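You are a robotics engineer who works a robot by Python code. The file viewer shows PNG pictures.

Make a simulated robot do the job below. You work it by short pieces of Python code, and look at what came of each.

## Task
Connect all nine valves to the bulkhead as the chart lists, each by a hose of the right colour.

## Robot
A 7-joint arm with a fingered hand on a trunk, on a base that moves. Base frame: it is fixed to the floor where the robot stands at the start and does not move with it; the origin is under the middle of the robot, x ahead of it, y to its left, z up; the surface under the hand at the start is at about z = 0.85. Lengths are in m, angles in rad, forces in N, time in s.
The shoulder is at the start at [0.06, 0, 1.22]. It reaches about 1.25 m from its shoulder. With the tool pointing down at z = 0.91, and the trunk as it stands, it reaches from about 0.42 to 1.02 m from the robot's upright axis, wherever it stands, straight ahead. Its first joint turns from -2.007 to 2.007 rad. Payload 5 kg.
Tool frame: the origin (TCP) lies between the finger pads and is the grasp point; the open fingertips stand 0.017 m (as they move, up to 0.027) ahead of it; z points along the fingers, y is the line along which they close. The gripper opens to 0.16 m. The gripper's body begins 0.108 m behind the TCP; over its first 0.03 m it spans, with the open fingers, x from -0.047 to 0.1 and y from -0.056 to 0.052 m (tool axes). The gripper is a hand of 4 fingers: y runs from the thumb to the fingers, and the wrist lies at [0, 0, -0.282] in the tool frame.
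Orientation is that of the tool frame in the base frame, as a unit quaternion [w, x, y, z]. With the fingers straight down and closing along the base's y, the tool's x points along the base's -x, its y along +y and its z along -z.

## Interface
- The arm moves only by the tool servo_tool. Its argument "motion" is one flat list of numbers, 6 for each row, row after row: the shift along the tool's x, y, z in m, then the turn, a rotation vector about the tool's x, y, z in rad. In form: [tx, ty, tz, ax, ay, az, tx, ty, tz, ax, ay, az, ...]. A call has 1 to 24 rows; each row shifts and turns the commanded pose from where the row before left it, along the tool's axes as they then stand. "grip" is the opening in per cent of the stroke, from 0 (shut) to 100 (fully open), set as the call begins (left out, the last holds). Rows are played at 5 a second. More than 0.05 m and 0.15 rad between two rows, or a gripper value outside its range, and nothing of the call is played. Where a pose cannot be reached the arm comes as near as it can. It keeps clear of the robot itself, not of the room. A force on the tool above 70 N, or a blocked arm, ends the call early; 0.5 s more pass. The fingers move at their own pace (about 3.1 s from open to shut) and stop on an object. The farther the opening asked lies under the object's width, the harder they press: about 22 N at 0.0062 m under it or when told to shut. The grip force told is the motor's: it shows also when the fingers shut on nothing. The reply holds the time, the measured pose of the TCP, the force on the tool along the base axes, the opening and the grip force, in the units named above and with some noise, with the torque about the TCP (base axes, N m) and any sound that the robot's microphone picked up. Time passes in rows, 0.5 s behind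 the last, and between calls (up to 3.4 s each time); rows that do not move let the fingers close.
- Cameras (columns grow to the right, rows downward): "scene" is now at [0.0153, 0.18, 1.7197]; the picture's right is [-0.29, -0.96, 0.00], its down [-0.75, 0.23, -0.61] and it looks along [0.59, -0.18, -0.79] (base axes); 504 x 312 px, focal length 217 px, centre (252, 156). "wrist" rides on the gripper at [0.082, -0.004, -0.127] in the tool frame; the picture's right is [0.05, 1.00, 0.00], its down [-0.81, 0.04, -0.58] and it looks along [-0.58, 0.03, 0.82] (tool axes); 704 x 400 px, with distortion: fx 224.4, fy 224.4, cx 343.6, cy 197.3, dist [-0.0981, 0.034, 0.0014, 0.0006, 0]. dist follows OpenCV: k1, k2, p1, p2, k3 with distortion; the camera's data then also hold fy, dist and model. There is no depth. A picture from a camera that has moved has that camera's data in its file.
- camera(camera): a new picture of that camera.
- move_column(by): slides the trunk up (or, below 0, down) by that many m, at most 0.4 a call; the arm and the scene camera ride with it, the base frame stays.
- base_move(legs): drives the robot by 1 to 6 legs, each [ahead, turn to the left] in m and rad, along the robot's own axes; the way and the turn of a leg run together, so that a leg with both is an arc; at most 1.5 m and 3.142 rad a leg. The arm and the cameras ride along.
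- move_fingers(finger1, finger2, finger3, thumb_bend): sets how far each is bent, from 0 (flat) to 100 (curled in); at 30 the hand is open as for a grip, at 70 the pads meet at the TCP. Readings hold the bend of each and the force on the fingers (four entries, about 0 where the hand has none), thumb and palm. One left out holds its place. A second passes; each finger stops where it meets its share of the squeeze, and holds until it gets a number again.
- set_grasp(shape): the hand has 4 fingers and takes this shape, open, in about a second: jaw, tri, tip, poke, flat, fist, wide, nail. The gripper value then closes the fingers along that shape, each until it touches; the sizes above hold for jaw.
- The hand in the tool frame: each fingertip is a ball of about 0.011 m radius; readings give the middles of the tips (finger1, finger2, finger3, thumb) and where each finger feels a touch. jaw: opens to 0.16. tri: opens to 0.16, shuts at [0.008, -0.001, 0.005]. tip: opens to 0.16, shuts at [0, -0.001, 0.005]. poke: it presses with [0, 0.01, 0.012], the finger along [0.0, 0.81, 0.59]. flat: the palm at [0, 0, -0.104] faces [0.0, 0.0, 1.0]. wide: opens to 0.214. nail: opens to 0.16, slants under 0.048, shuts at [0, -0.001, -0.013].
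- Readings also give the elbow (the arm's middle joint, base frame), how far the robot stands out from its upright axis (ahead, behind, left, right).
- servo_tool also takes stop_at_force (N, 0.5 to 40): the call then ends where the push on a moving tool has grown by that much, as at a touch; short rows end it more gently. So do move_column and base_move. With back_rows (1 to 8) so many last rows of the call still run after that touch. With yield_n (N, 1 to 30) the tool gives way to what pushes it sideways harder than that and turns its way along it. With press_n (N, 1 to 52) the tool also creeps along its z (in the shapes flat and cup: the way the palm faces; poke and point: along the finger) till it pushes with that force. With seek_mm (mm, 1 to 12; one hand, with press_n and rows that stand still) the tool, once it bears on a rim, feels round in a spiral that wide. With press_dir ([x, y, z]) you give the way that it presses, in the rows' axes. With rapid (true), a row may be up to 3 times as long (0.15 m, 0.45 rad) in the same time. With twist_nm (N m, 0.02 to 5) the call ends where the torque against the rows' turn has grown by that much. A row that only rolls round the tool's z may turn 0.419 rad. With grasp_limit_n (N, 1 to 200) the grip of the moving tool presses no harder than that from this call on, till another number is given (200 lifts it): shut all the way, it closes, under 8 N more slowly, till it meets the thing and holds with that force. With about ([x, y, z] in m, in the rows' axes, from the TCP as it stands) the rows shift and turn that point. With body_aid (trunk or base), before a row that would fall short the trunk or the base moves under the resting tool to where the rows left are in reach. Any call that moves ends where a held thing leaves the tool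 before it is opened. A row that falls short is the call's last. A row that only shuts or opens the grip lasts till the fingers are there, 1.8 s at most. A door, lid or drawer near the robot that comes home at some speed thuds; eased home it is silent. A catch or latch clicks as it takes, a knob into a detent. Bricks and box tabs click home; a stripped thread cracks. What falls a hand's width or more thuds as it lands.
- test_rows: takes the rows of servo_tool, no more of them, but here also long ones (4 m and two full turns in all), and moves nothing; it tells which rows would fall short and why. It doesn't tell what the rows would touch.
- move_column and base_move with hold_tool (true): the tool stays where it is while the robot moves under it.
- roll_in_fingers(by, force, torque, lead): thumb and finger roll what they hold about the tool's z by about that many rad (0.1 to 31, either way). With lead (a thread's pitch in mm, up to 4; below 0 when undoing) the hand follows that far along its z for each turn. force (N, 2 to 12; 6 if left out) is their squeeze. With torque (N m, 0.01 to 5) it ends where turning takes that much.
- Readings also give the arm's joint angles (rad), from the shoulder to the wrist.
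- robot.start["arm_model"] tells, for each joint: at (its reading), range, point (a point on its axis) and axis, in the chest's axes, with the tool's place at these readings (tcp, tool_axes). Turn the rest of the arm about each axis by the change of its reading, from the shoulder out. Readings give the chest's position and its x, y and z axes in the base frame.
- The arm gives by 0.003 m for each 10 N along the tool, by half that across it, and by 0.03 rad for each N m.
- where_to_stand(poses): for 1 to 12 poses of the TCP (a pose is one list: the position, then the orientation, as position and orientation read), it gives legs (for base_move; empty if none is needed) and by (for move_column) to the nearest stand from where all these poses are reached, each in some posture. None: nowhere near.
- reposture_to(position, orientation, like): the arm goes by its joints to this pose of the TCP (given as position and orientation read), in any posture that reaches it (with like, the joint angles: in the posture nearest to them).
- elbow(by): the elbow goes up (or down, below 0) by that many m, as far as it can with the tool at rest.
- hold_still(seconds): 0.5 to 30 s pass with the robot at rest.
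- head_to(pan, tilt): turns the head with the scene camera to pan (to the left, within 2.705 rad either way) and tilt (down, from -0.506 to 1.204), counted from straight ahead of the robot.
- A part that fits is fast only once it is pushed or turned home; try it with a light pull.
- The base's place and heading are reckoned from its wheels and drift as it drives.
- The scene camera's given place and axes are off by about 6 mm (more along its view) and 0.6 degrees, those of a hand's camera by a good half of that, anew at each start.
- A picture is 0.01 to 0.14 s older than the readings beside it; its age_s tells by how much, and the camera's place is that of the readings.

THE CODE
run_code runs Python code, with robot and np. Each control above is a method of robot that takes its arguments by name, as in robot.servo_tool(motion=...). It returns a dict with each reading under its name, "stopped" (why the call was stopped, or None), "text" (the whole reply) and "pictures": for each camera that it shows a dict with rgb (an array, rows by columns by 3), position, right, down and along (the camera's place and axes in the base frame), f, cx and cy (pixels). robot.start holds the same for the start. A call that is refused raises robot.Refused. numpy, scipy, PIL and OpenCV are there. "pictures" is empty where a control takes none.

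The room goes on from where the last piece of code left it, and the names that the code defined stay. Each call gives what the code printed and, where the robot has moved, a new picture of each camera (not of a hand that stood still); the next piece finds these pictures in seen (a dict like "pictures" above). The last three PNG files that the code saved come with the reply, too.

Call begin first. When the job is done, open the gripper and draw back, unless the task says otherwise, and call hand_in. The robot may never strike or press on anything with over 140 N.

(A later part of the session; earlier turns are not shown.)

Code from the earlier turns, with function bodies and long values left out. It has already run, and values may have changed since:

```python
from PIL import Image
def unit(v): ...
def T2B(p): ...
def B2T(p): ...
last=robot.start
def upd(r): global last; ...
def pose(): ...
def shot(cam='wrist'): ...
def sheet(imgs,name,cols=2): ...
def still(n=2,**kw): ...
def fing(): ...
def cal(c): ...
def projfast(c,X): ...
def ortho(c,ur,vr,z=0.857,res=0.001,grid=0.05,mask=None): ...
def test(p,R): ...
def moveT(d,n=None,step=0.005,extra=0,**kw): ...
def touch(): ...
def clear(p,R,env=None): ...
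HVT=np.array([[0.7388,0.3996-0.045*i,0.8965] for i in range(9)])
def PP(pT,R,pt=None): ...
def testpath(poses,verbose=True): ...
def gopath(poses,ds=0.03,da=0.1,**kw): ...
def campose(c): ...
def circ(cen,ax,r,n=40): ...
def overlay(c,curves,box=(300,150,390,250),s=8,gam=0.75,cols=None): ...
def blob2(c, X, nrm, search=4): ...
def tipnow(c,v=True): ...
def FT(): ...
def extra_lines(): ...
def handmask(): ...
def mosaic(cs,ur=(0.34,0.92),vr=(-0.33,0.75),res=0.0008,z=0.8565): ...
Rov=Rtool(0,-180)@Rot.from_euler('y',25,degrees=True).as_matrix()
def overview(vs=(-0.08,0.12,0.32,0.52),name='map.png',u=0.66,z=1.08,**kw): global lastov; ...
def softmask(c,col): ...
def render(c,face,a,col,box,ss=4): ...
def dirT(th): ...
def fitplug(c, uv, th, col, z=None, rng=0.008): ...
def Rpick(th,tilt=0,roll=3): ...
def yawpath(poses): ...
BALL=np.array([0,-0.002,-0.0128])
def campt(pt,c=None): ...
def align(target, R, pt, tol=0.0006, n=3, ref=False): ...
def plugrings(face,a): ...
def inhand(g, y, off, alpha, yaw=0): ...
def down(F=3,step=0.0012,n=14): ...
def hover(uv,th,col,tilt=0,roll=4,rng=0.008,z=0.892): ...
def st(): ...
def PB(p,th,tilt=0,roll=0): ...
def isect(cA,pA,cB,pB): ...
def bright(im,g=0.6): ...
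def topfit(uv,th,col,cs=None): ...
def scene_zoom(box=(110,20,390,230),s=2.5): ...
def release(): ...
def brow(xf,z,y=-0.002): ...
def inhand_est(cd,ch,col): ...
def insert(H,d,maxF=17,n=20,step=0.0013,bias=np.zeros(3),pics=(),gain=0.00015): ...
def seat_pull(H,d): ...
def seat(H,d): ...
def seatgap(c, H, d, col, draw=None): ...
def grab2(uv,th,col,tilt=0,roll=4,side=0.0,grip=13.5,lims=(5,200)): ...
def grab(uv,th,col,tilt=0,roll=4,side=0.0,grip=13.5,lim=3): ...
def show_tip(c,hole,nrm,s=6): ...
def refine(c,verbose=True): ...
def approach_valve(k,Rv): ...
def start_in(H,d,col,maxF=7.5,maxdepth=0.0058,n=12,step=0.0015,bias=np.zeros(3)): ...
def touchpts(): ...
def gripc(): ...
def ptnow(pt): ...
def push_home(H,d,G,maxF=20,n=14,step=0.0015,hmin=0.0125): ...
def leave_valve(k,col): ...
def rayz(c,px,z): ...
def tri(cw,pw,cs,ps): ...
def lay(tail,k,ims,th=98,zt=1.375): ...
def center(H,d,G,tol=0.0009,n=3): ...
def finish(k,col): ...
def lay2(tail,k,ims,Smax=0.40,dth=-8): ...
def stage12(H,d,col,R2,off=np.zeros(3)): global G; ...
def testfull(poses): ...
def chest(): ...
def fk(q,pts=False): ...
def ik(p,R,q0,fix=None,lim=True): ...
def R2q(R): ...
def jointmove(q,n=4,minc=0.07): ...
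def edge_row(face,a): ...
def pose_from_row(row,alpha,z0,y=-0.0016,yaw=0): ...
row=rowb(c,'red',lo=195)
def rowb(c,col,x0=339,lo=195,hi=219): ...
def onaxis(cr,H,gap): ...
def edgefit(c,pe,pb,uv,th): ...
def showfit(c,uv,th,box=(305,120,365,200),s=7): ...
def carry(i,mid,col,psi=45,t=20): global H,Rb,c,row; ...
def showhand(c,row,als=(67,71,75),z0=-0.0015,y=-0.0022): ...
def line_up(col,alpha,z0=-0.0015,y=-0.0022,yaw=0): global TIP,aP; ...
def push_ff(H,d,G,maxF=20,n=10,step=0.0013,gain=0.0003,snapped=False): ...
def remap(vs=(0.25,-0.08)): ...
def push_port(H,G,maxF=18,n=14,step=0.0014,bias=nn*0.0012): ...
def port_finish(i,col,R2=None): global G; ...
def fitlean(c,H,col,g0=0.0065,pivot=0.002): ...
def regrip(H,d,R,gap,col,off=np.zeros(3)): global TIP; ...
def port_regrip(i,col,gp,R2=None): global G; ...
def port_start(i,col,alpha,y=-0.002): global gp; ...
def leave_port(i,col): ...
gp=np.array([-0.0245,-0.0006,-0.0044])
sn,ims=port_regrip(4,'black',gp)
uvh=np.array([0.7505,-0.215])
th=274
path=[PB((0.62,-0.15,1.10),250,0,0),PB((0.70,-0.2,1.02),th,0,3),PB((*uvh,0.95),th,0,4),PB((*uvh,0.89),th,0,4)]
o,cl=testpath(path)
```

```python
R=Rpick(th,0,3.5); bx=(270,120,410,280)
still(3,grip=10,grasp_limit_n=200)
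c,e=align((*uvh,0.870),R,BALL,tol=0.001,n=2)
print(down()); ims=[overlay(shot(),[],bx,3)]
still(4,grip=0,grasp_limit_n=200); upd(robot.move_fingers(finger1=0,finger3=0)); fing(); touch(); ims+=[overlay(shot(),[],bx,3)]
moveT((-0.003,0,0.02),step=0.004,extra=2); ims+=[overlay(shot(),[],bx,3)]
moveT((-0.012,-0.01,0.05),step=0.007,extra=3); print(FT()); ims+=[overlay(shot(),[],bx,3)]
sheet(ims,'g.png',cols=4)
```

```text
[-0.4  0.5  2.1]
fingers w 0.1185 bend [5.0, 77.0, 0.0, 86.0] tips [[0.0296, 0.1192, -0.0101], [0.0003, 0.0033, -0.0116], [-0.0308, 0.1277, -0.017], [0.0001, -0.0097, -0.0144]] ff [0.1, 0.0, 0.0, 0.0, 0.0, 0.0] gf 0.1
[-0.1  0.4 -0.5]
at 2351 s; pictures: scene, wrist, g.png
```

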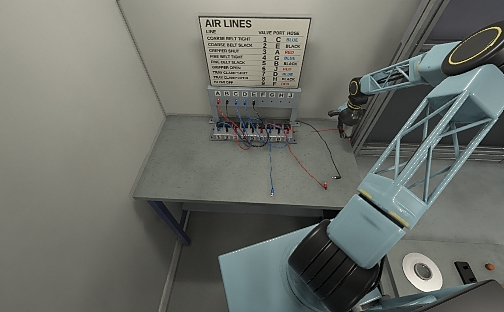

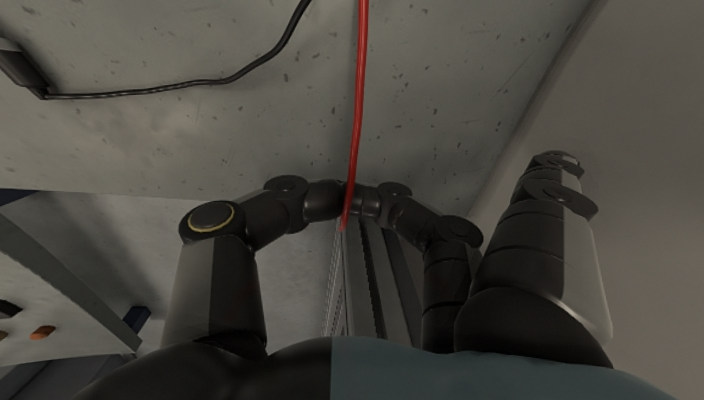

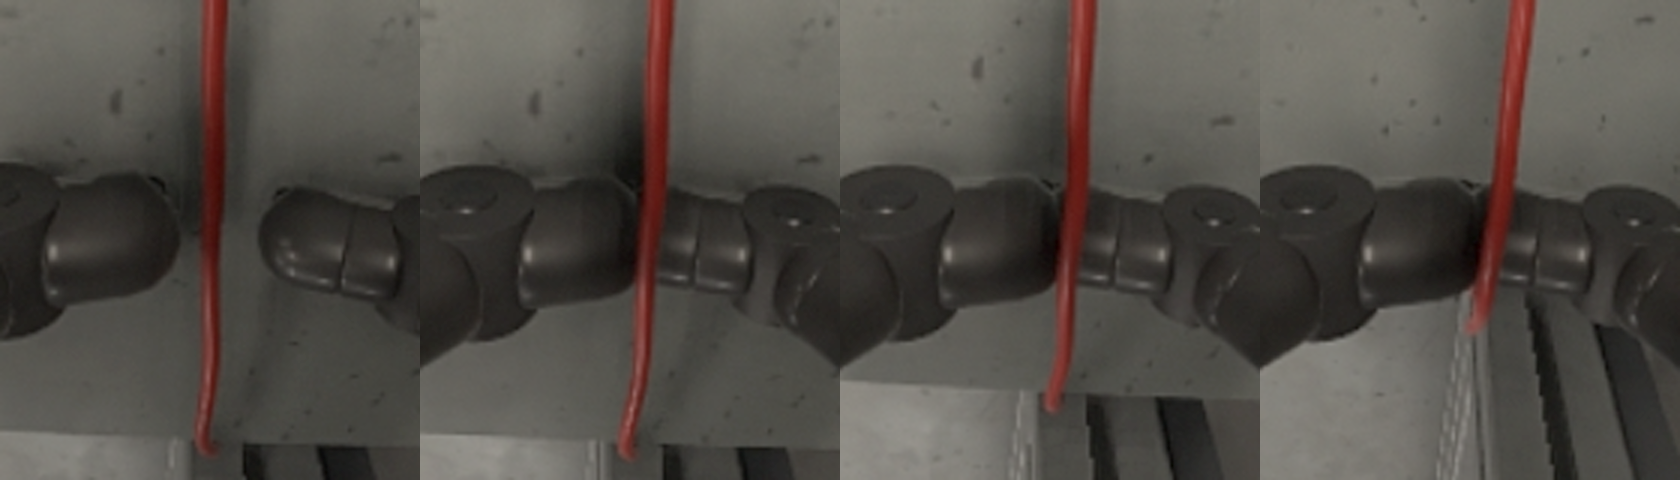

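```python
ims=[]; bx=(290,70,390,190)
for p_ in [PB((0.715,-0.235,1.02),274,0,2),PB((0.69,-0.235,1.10),272,0,0),PB((0.65,-0.21,1.13),265,0,0)]:
    o,cl=testpath([p_],False)
    if o and cl[0]>0.02:
        gopath([p_],ds=0.008); still(3); print(FT(),extra_lines()); ims.append(scene_zoom(bx,5))
    if np.linalg.norm(FT())>1.8: break
st(); sheet(ims,'g.png',cols=3)
```

```text
[ 0.1  0.5 -0.3] []
[ 0.4  2.3 -1.9] []
T pos [ 0.6938 -0.2334  1.0866] z [-0.  0. -1.] x [-0.04  1.    0.  ] F [ 0.6  2.4 -1.8] w 0.1246 gf 0.3 q [ 1.29  0.7   0.8   1.69 -0.57  1.01  0.02] elb [ 0.29 -0.24  1.58]
at 2359 s; pictures: scene, wrist, g.png
```

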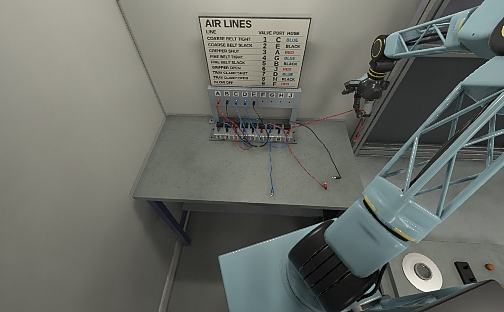

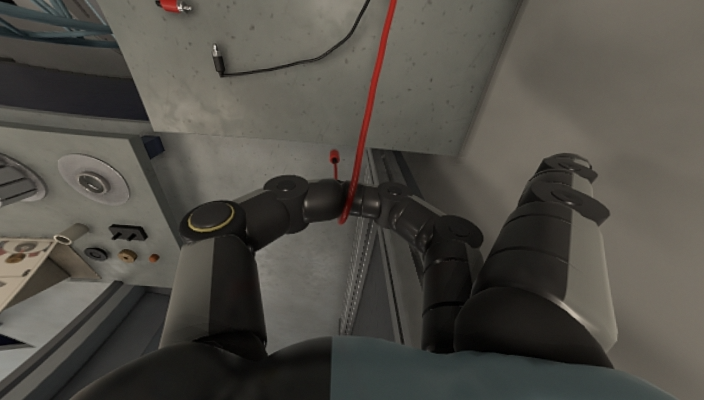

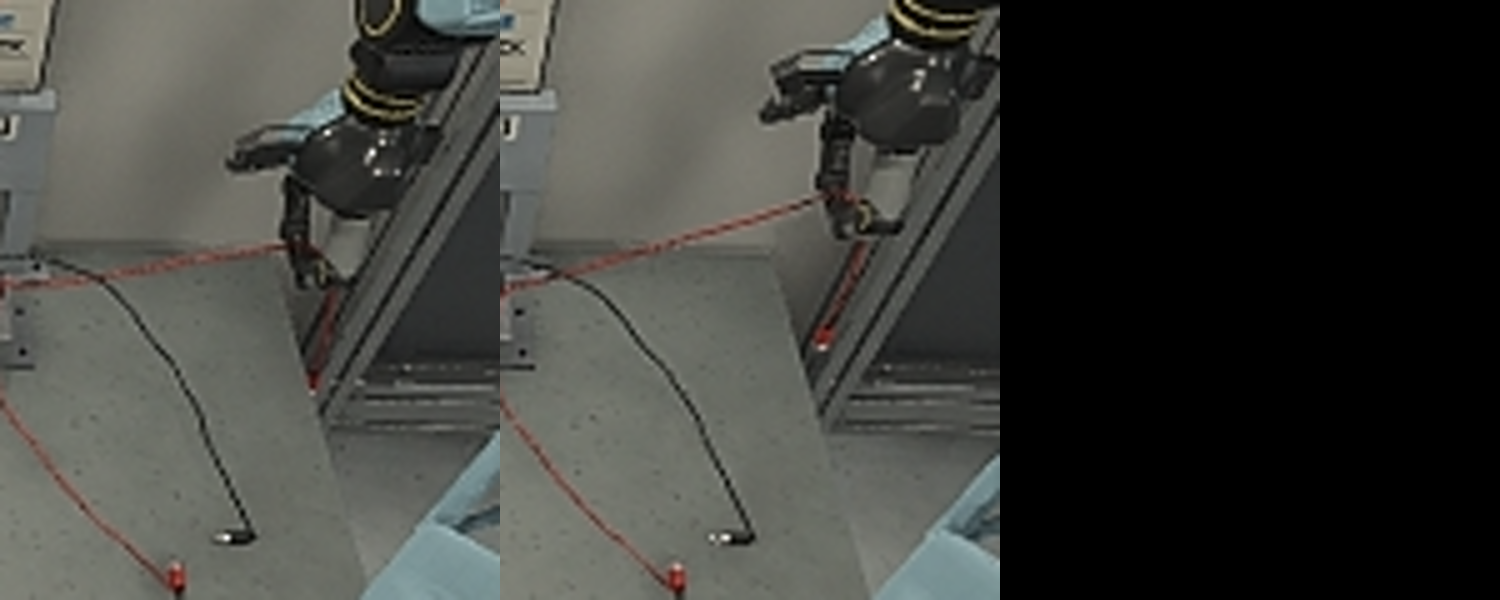

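```python
cw=shot(); cs=shot('scene'); print(tri(cw,(334,157),cs,(354.4,138)))
gopath([PB((0.675,-0.19,1.095),270,0,0)],ds=0.008); still(3); print(FT(),extra_lines())
gopath([PB((0.62,-0.11,1.10),250,0,0)],ds=0.008,da=0.03); upd(robot.hold_still(seconds=2)); print(FT(),extra_lines()); st()
sheet([scene_zoom((270,90,370,200),6)],'g.png',cols=1)
```

```text
(array([ 0.684, -0.274,  0.954]), array([-0. ,  0. , -0.1,  0. ]))
STOPPED: stopped in row 6: the held thing left the tool; the commanded pose is now the measured one
gopath err [ 0.0027 -0.0104 -0.0004] 0.007458019738405058
[-0.2 -0.2 -0.1] []
[ 0.  -0.1 -0.1] []
T pos [ 0.623  -0.112   1.0878] z [ 0.  0. -1.] x [0.34 0.94 0.  ] F [-0.1 -0.3 -1. ] w 0.1249 gf 0.0 q [ 1.18  0.48  0.74  1.98 -0.43  0.84  0.5 ] elb [ 0.25 -0.15  1.65]
at 2373 s; pictures: scene, wrist, g.png
```

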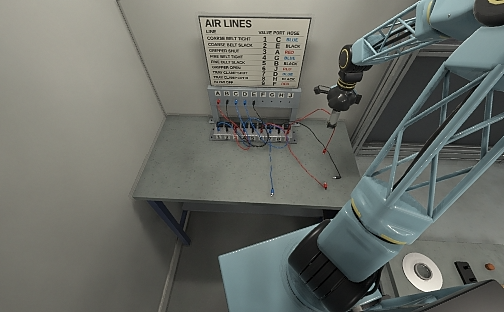

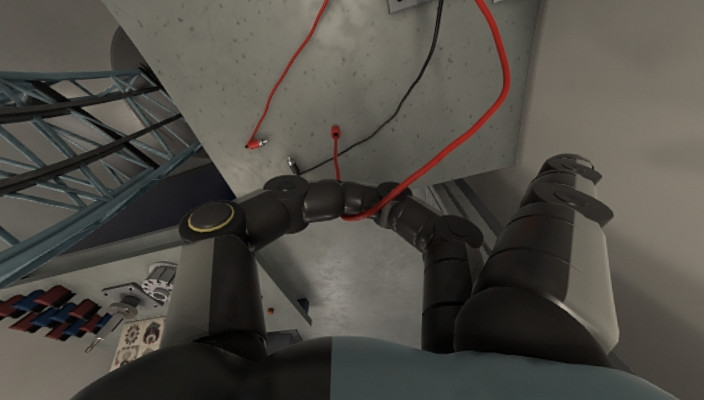

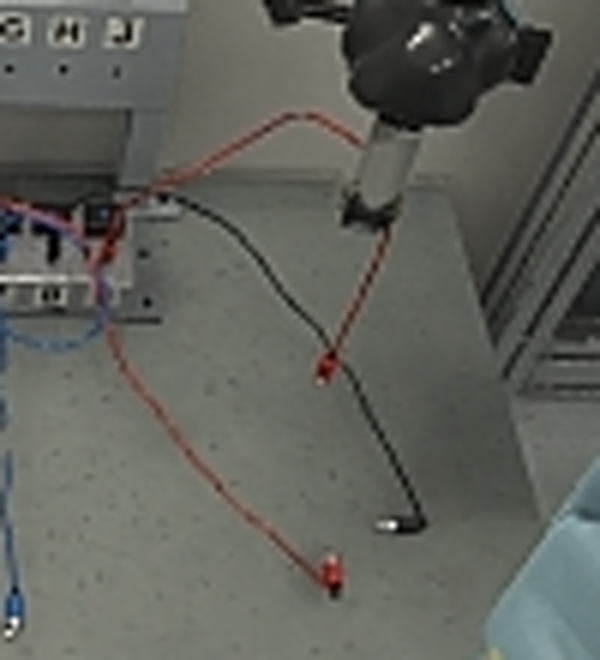

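```python
cw=shot(); cs=shot('scene'); X,res=tri(cw,(335.5,131),cs,(323.8,151)); print(X,res)
b=campt(BALL); offp=X-b; print(offp)
tgt=np.array([0.555,-0.125]); P=tgt-offp[:2]; zt=0.85+0.0225-offp[2]; d=unit(np.array([0.85,0.5])); print(P,zt)
path=[PB((*P,zt+0.03),250,0,0)]
gopath(path,ds=0.006); upd(robot.hold_still(seconds=2)); ims=[]; bx=(280,110,360,200)
for s_,dz in ((0,0.001),(0.025,-0.008),(0.05,-0.025),(0.075,-0.06),(0.09,-0.10)):
    gopath([PB((*(P+d*s_),zt+dz),250,0,0)],ds=0.007); ims.append(scene_zoom(bx,4.5))
print(FT()); st(); sheet(ims,'g.png',cols=5)
```

```text
[ 0.609 -0.121  0.936] [ 0.   0.2 -0.6  0.1]
[-0.0116 -0.0096 -0.1644]
[ 0.5666 -0.1154] 1.036907056462814
[ 0.4 -0.3 -0.1]
T pos [ 0.6453 -0.071   0.9239] z [ 0.01  0.   -1.  ] x [0.34 0.94 0.  ] F [ 0.4 -0.3 -0.1] w 0.1249 gf 0.1 q [ 0.95  0.73  0.55  2.   -0.67  0.59  0.76] elb [ 0.37 -0.16  1.57]
at 2388 s; pictures: scene, wrist, g.png
```

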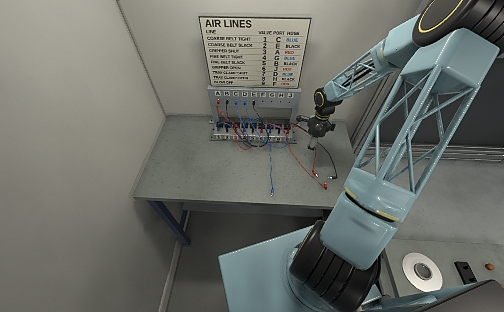

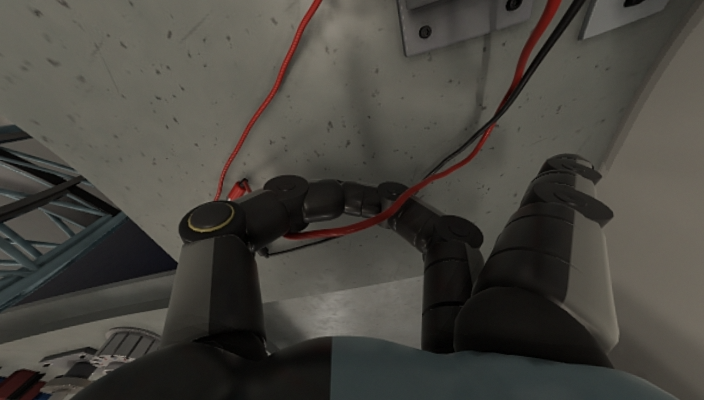

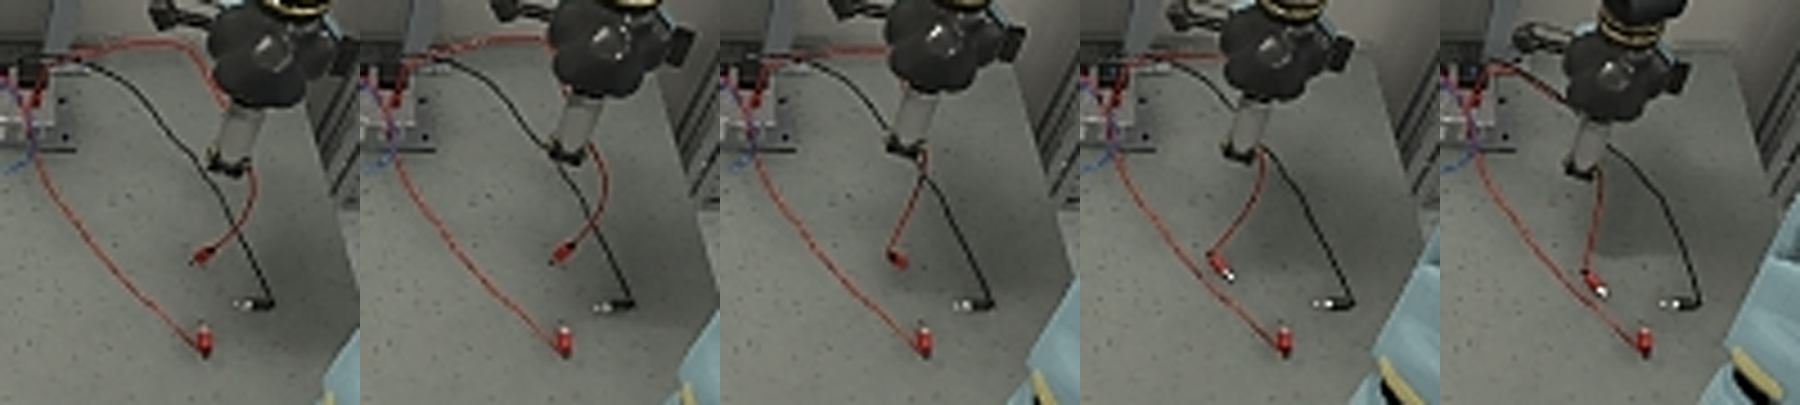

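```python
ims=[]
p_=PB((0.648,-0.085,0.90),212,0,4); o,cl=testpath([p_])
if o and cl[0]>0.01:
    gopath([p_],ds=0.005,da=0.05); ims.append(shot()['rgb'])
    still(10,grip=55); print(last['gripper_width'],FT()); ims.append(shot()['rgb'])
    moveT((0,0,0.04),step=0.006,extra=2); print(FT()); ims.append(shot()['rgb'])
sheet(ims,'g.png',cols=2)
```

```text
every row is in reach [(0.0377, 'th', 'table', np.float64(1.0))]
STOPPED: stopped in row 8: the held thing left the tool; the commanded pose is now the measured one
gopath err [-0.0025  0.0071  0.0209] 0.3859867458361895
0.0878 [-0.1  0.   0. ]
[ 0.2 -0.3 -0.1]
at 2400 s; pictures: scene, wrist, g.png
```

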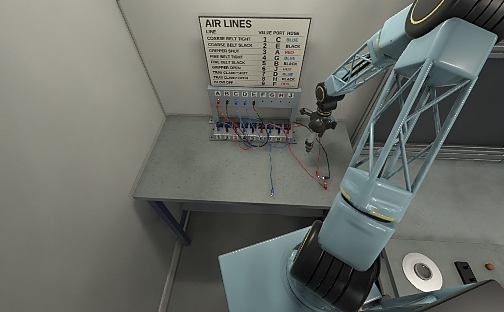

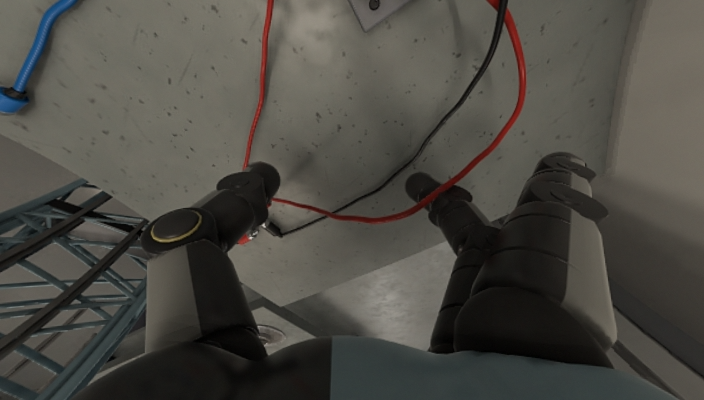

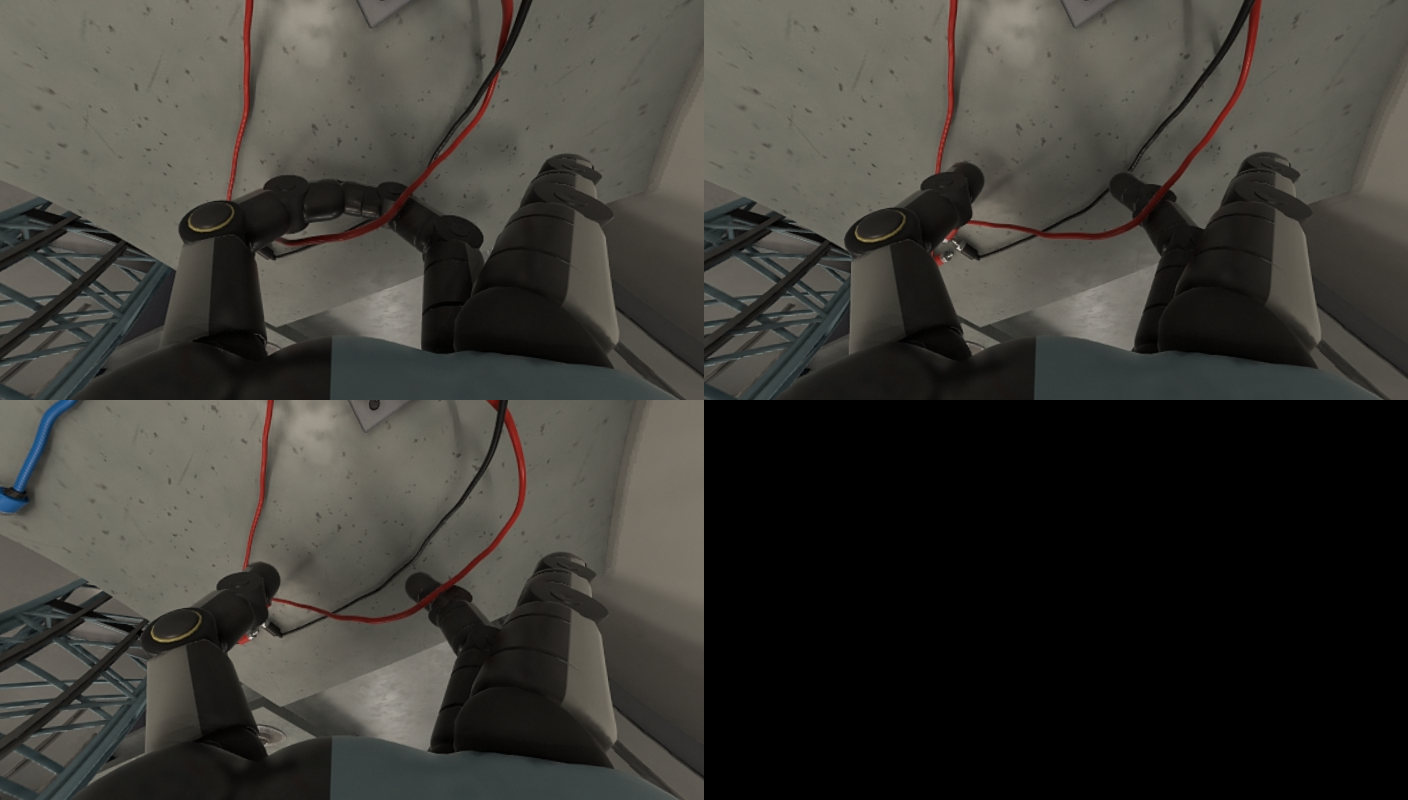

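```python
ims=[]; st()
moveT((0,0,-0.035),step=0.008); still(9,grip=100); ims.append(shot()['rgb']); print(FT())
p,R=pose(); y=B2T(R[:,1]); y[2]=0
moveT(unit(y)*0.03+[0,0,0.02],step=0.006,extra=2); ims.append(shot()['rgb']); print(FT())
sheet(ims,'g.png',cols=2)
```

```text
T pos [ 0.6471 -0.0789  0.9469] z [ 0.02 -0.03 -1.  ] x [ 0.59  0.81 -0.01] F [-0.8  0.4  0.6] w 0.0878 gf 0.1 q [ 0.88  0.66  0.46  2.   -0.57  0.58  0.96] elb [ 0.36 -0.13  1.59]
[-0.  -0.1  0. ]
[ 0.  -0.   0.3]
at 2407 s; pictures: scene, wrist, g.png
```

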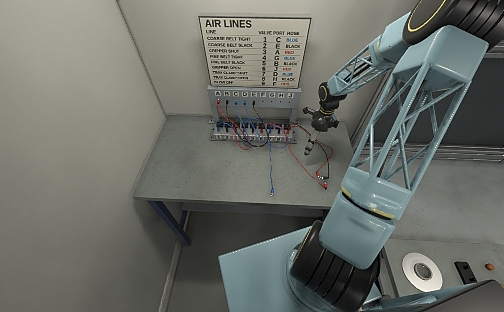

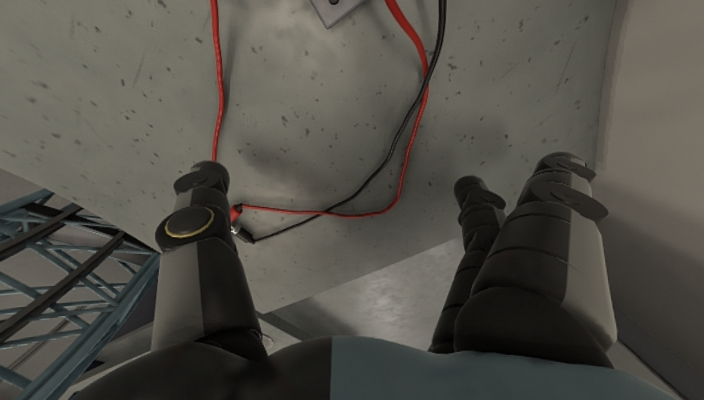

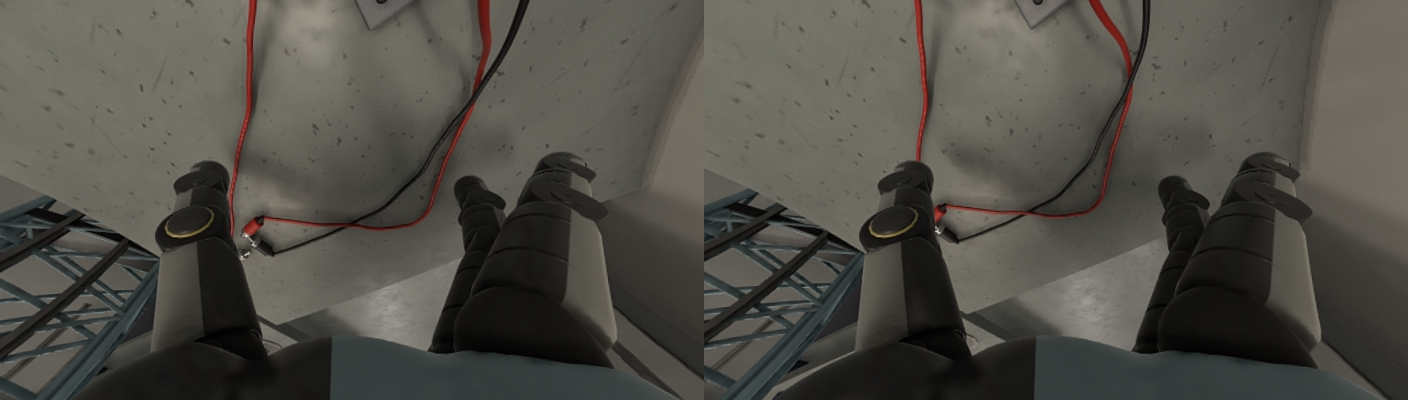

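```python
moveT((-0.03,0,0.10),step=0.02)
if testpath([PP((0.60,-0.10,1.08),Rov)])[0]:
    overview(vs=(-0.10,),u=0.60,z=1.06)
    c=lastov[0]
    a=ortho(c,(0.42,0.62),(-0.25,-0.03),res=0.0003,grid=0.02)
    x=projfast(cal(c),T2B(HVT[8])).astype(int); print(x,[round(seatgap(c,HVT[j],(0,0,-1),col),4) for j,col in ((8,'red'),(7,'black'),(6,'blue'))])
    sheet([a,overlay(c,[],(x[0]-70,max(0,x[1]-40),x[0]+30,x[1]+30),8)],'g.png')
```

```text
every row is in reach [(0.1346, 'f1', 'back', np.float64(0.0))]
[240  63] [0.0018, 0.0016, 0.002]
at 2411 s; pictures: scene, wrist, map.png, g.png
```

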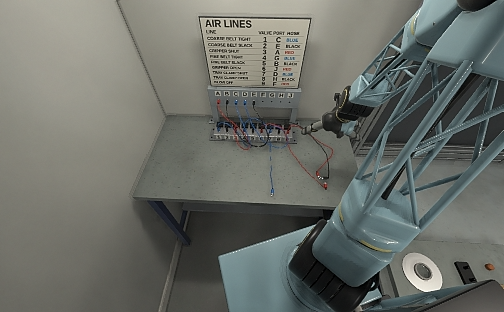

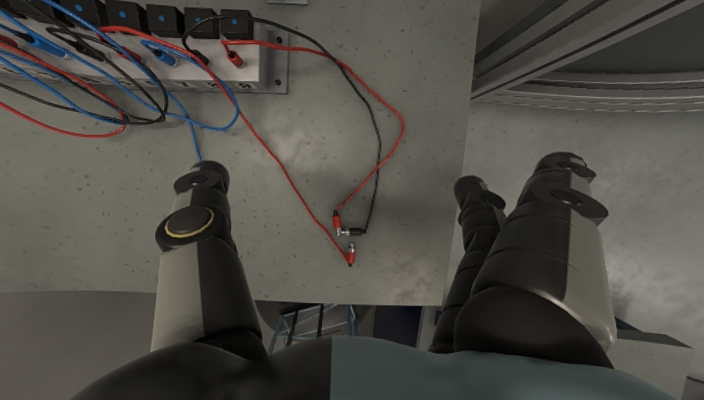

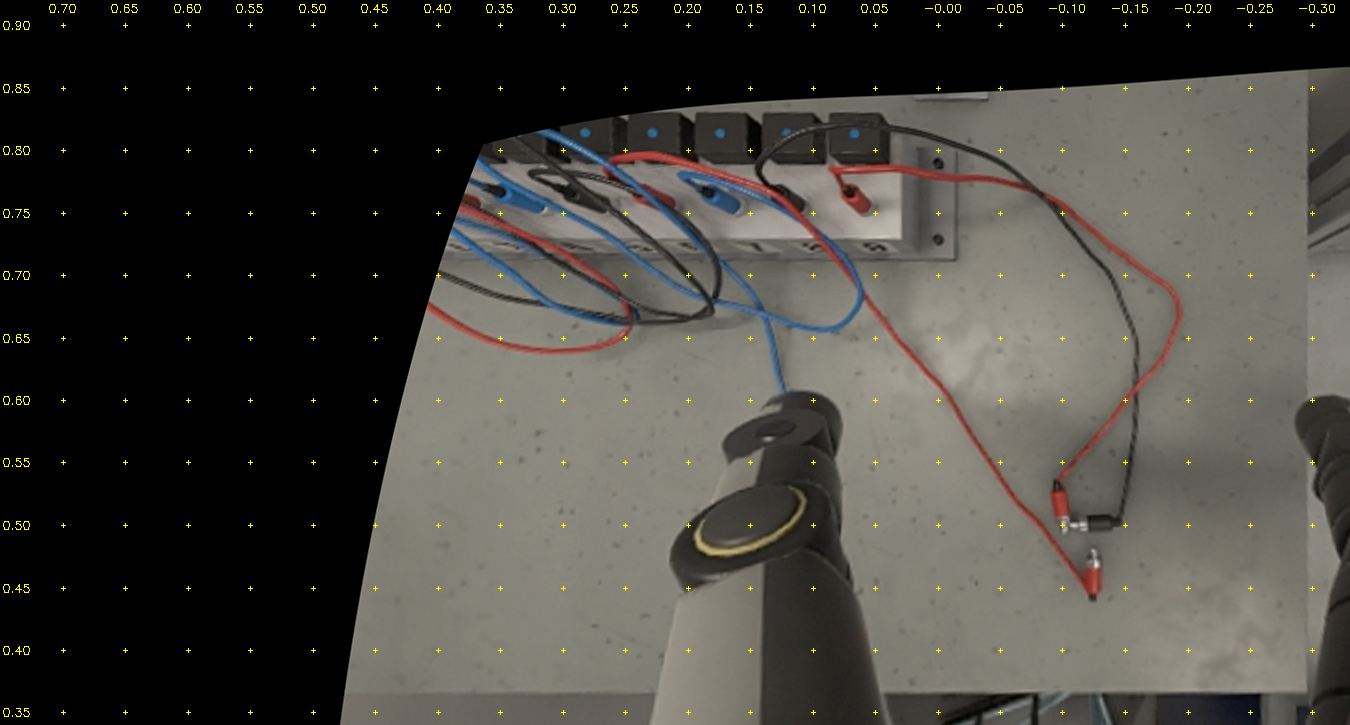

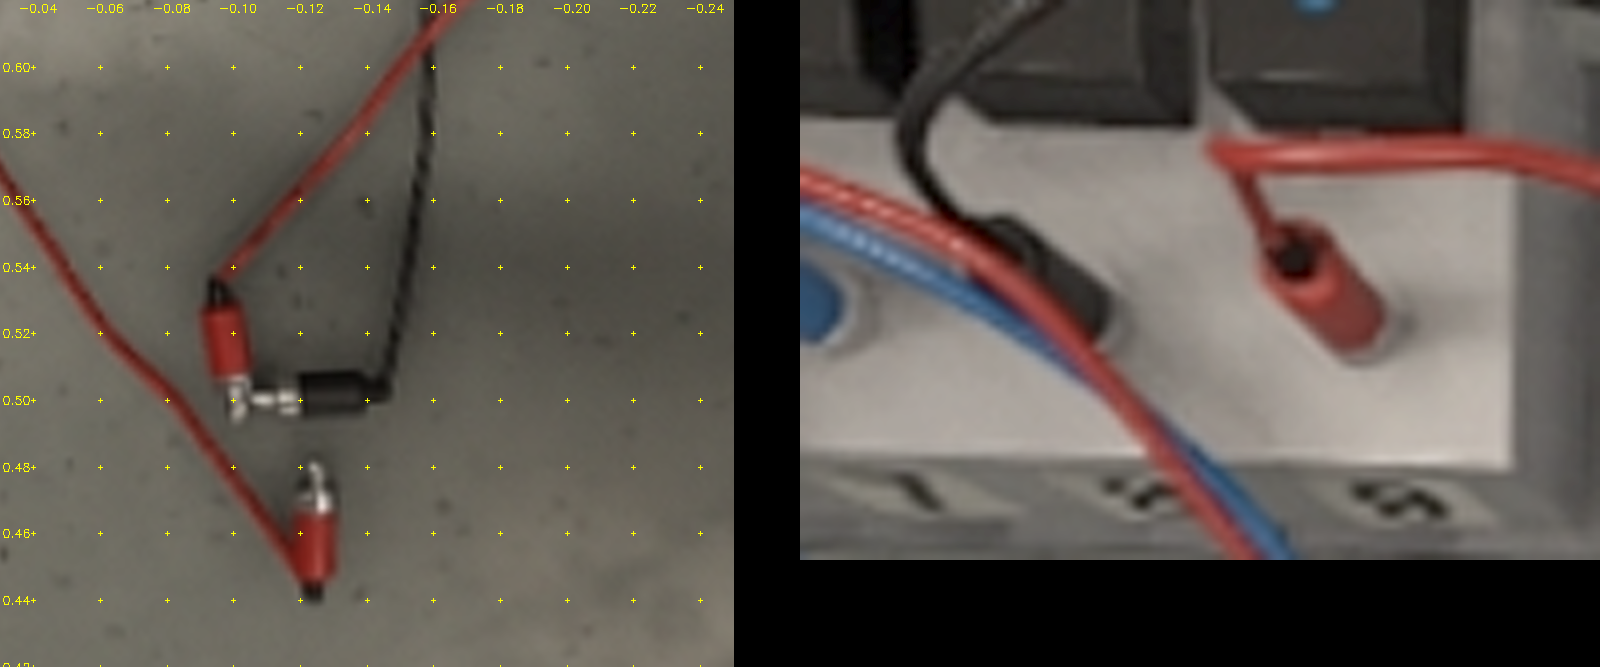

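```python
r=topfit((0.520,-0.097),188,'red'); uv,th=r[0],r[1]
path=[PB((0.55,-0.10,1.0),th,15,3),PB((uv[0],uv[1],0.94),th,20,6)]
o,cl=testpath(path)
if o:
    gopath(path,ds=0.03,da=0.12,grip=15)
    uv,th,q_,ims0=hover(uv,th,'red',20,6.5); st(); c=shot(); sheet(showfit(c,uv,th,box=(295,120,385,200),s=6),'g0.png')
```

```text
topfit [ 0.5212 -0.098 ] 176.6 0.77
every row is in reach [(0.1379, 'th', 'table', np.float64(1.0)), (0.0768, 'th', 'table', np.float64(1.0))]
fit [ 0.5206 -0.0981] 186.8 0.73
T pos [ 0.518  -0.1019  0.8802] z [-0.35 -0.09 -0.93] x [ 0.94 -0.1  -0.34] F [ 0.3 -0.2 -0.5] w 0.0243 gf 0.1 q [ 0.62  0.74  0.11  2.05 -0.34  0.72  1.78] elb [ 0.41 -0.07  1.56]
at 2415 s; pictures: scene, wrist, g0.png
```

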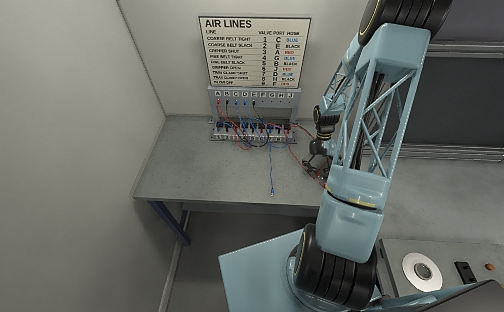

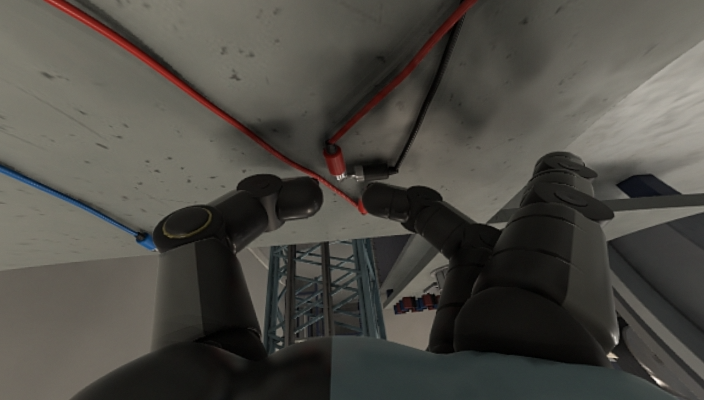

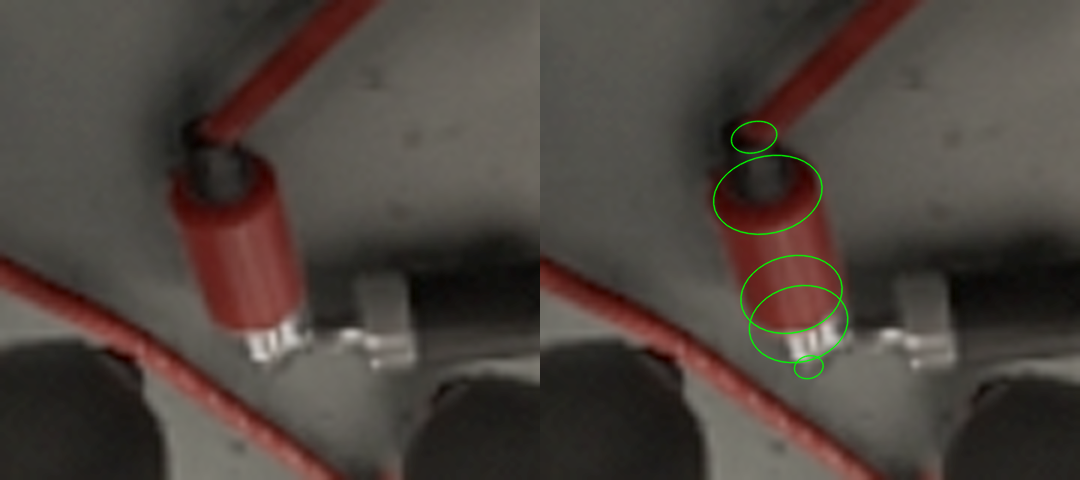

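```python
th=188; uv=uv-dirT(th)[:2]*0.001
ok,ims=grab(uv,th,'red',tilt=20,roll=6.5,side=0.0,grip=12.5)
print(ok); fing(); sheet(ims,'g.png',cols=4)
```

```text
down [ 0.5207 -0.0975  0.8646] [-0.3  0.2  2.8] 203.8
shut [0.1, 2.9, 0.1, 0.0, 3.0, 0.0] [0.6 0.5 2.7] 204.4
    touch: [-, [-0.0014, 0.004, -0.0067], -, [0.0001, -0.0071, -0.0052]]
held [0.0, 8.3, 0.0, 0.0, 8.3, 0.1] 203.7
    touch: [-, [-0.0011, 0.0042, -0.0031], -, [-0.0005, -0.008, -0.0016]]
True
fingers w 0.1247 bend [6.0, 74.0, 4.0, 59.0] tips [[0.0301, 0.1198, -0.011], [0.0, 0.0119, -0.0114], [-0.0301, 0.1215, -0.0131], [-0.0002, -0.0162, -0.0139]] ff [0.0, 8.3, 0.0, 0.0, 8.3, 0.1] gf 8.8
at 2431 s; pictures: scene, wrist, g.png
```

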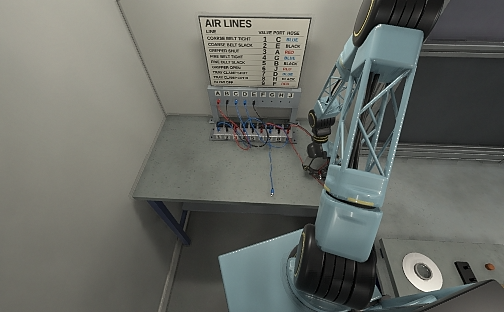

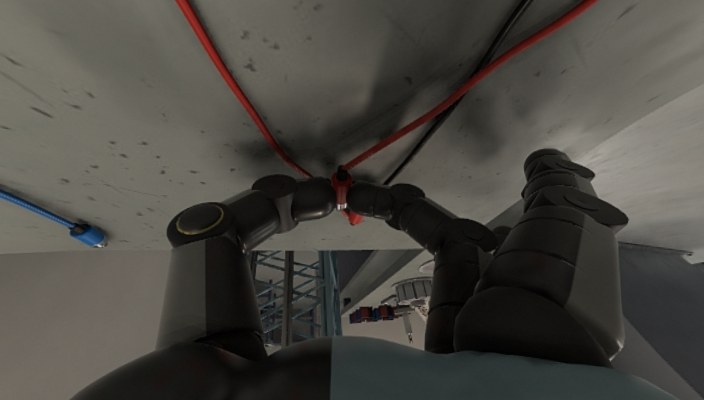

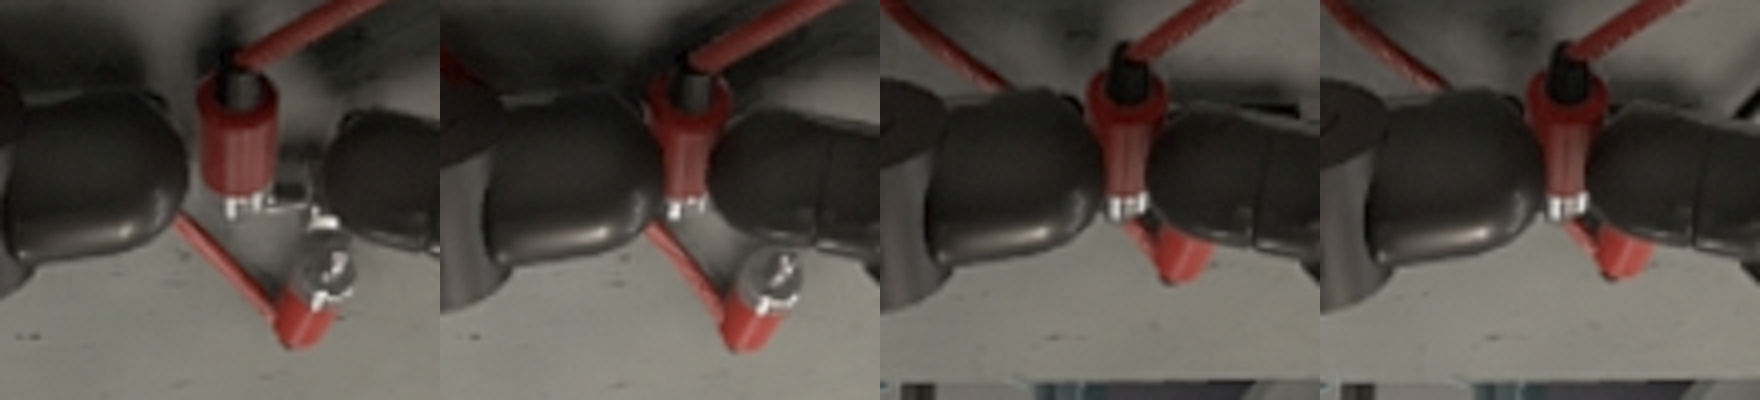

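```python
c=carry(5,[PB((0.53,-0.10,0.94),195,20,3),PB((0.57,-0.09,1.06),235,20,0),PB((0.60,-0.03,1.12),285,20,0),PB((0.64,0.06,1.13),330,20,0)],'red')
if c is not None: sheet(showhand(c,row),'g2.png',cols=4); still(3); print(FT())
```

```text
every row is in reach [(0.0165, 'th', 'table', np.float64(0.0)), (0.0779, 'th', 'table', np.float64(0.0)), (0.1132, 'f3', 'plate', np.float64(1.0)), (0.1069, 'f3', 'plate', np.float64(0.33)), (0.1017, 'f3', 'chart', np.float64(1.0)), (0.0451, 'f3', 'plate', np.float64(1.0))]
T pos [0.7744 0.183  1.0173] z [ 0.35  0.66 -0.66] x [-0.94  0.24 -0.25] F [-0.2 -0.2 -0.2] w 0.1267 gf 8.3 q [ 1.2   1.13  1.16  1.92 -0.7   0.27 -1.  ] elb [ 0.39 -0.3   1.41]
[] [0.1, 8.3, 0.0, 0.1, 8.4, 0.1]
    touch: [-, [-0.0014, 0.0037, -0.0022], -, [-0.0005, -0.008, -0.0018]]
row 202.84693142641055
[ 0.  -0.1 -0. ]
at 2447 s; pictures: scene, wrist, g2.png
```

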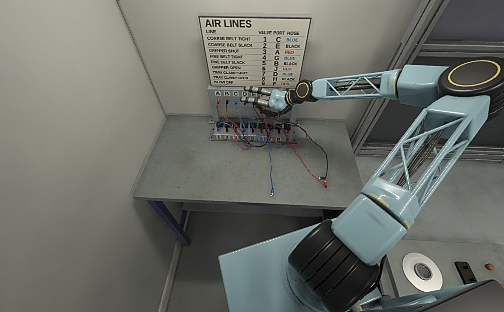

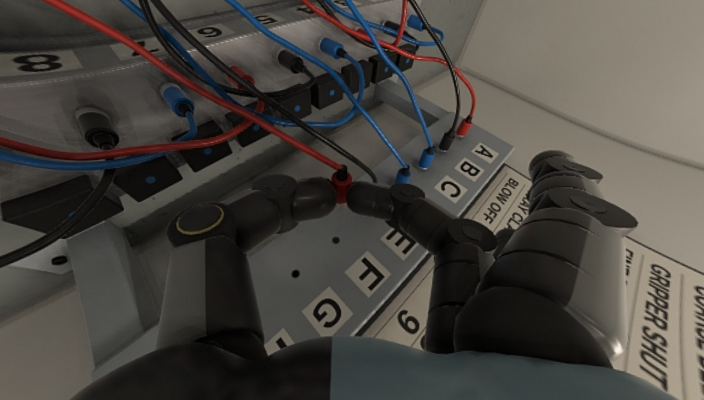

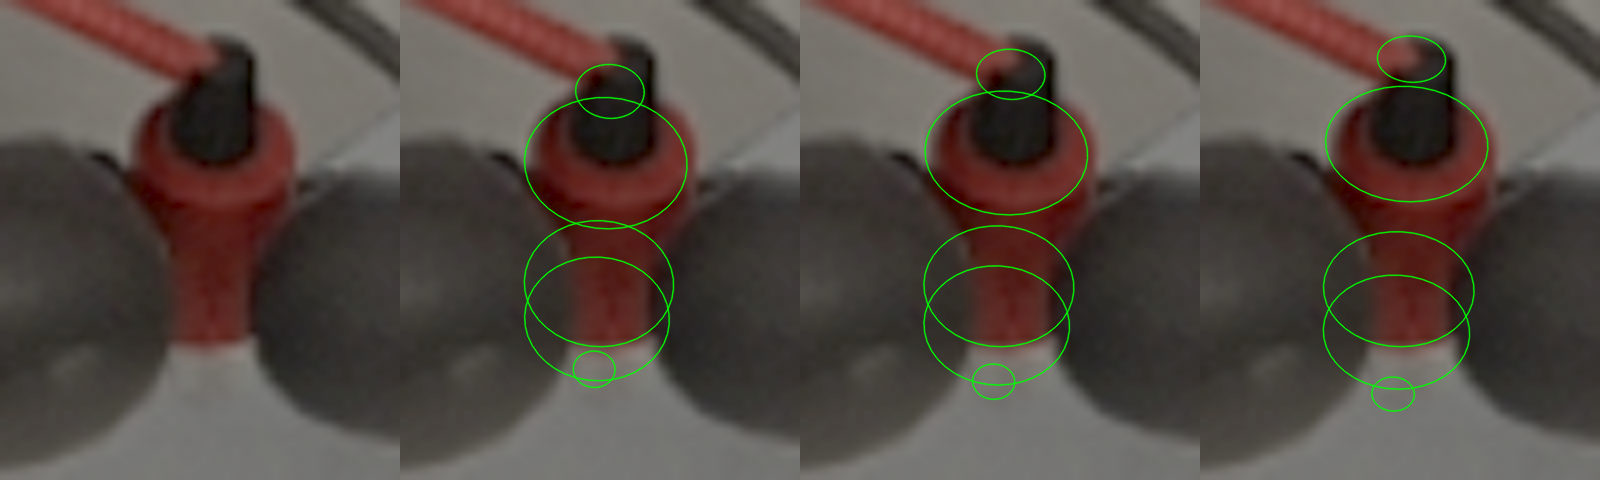

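```python
ok,ims=port_start(5,'red',72,y=-0.0016); sheet(ims,'g.png',cols=4)
```

```text
[-0.0227 -0.0016  0.0059]
[(0.0032, 'f3', 'chart'), (0.0068, 'palm', 'plate'), (0.0094, 'th', 'plate')]
[-1.2 -0.5 -0.1]
[0.0002 0.0006 0.0005] [ 0.   0.8 -1. ] row 202.9
refine G res 0.03 d [-0.0002 -0.0003 -0.0005] [ 0.      0.0009 -0.0004]
[-0.0042 -0.0006 -0.0005]
0 [-2.4 -0.4 -1. ] [ 0.2 -0.4 -0. ] 0.0 []
1 [-2.1 -0.6  0.3] [ 0.5 -0.4 -0.3] -0.0 []
2 [-1.8 -1.6  0.1] [-0.1 -0.2 -0.1] -0.0 []
3 [ 0.3 -1.5 -0.1] [-0.  -0.2 -0.3] 0.0 []
4 [ 1.3 -1.4 -0.1] [ 0.3 -0.  -0.6] -0.0 []
5 [ 1.9 -1.6  0.7] [ 0.1 -0.2 -0.2] 0.0 []
6 [ 3.5 -1.6  0.3] [-1.3  0.  -0.4] -0.0 []
7 [ 3.2 -1.6  0.6] [-4.3 -0.   0. ] -0.1 []
8 [ 4.  -1.6  1. ] [-4.4 -0.5 -0.6] -1.2 []
9 [ 4.1 -1.5  0.9] [-8.  -0.7  0.1] -1.2 []
0.004096460055009854 -1.2223588412707045 [0.1, 12.4, 0.1, 0.0, 9.4, 0.1] gap 0.005571994510366289
open [-0.9  0.  -0.1] []
lean fit gap 0.0032 tilts [ 25.8 -24.5] q -1.02
grip point [-17.3  -9.3   8.8]
at 2462 s; pictures: scene, wrist, g.png
```

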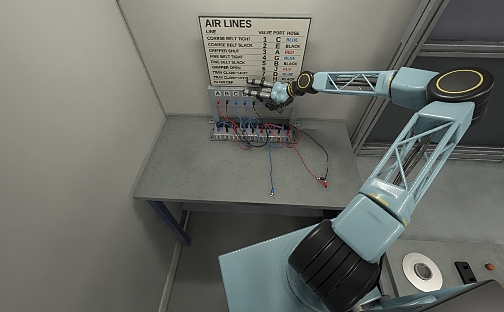

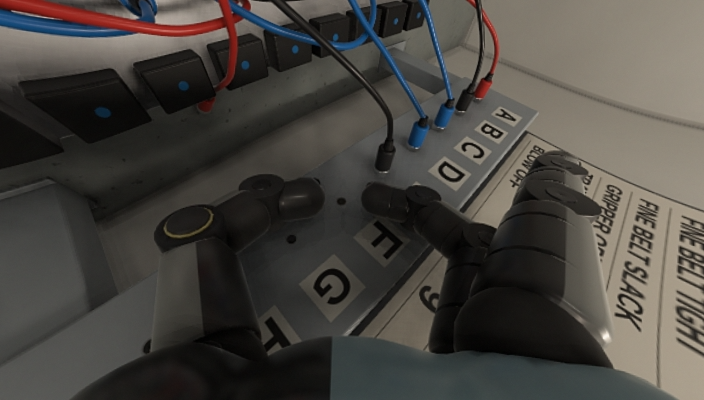

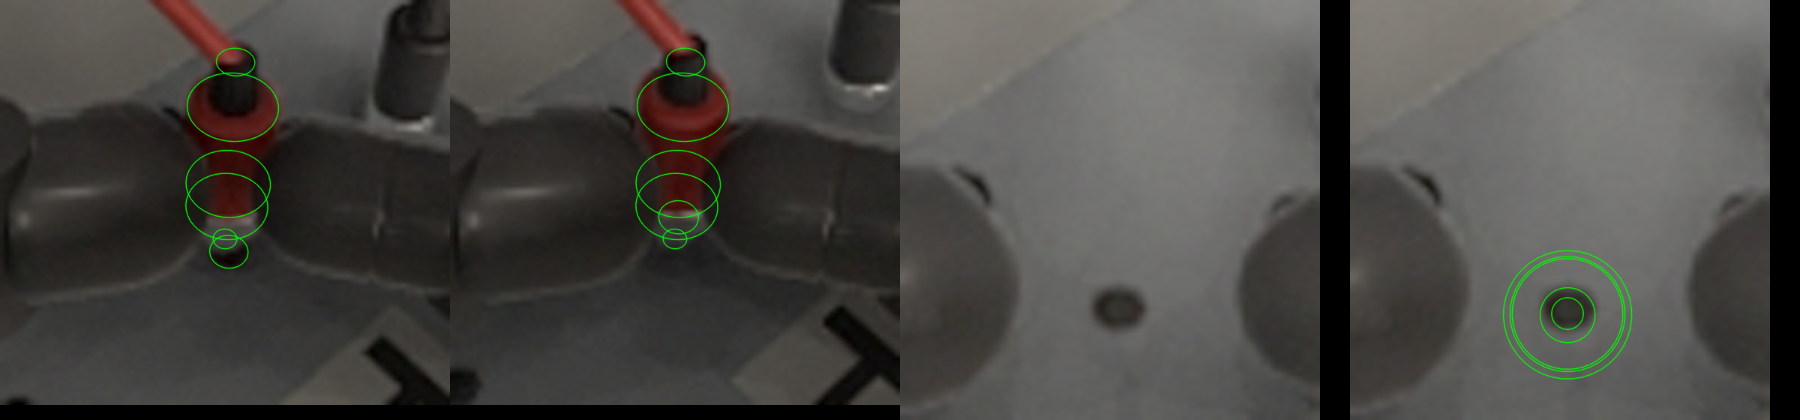

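```python
p,R=pose(); d=-B2T(R[:,2]); d[0]=0; d=unit(d)
moveT(d*0.02+[-0.02,0,0],step=0.01); moveT(d*0.04+[-0.06,0,0.02],step=0.015); print(FT(),extra_lines())
path=[PB((0.62,0.12,1.16),320,10,0),PB((0.56,0.08,1.16),260,5,0),PP((0.64,0.10,1.14),Rov)]
o,cl=testpath(path)
if o:
    gopath(path,ds=0.04,da=0.13,grip=100); still(6); ca=shot()
    gopath([PP((0.64,-0.06,1.10),Rov)],ds=0.03); still(2); cb=shot(); cs=shot('scene')
    sheet([overlay(ca,[],(230,0,490,190),3.6),overlay(cb,[],(130,0,390,190),3.6)],'g.png',cols=2)
    Image.fromarray(scene_zoom((240,95,340,195),9)).save('g2.png')
```

```text
[-0.   0.6 -0.5] []
every row is in reach [(0.081, 'f3', 'chart', np.float64(0.0)), (0.1251, 'f3', 'chart', np.float64(0.17)), (0.1466, 'f1', 'chart', np.float64(0.33))]
at 2475 s; pictures: scene, wrist, g.png, g2.png
```

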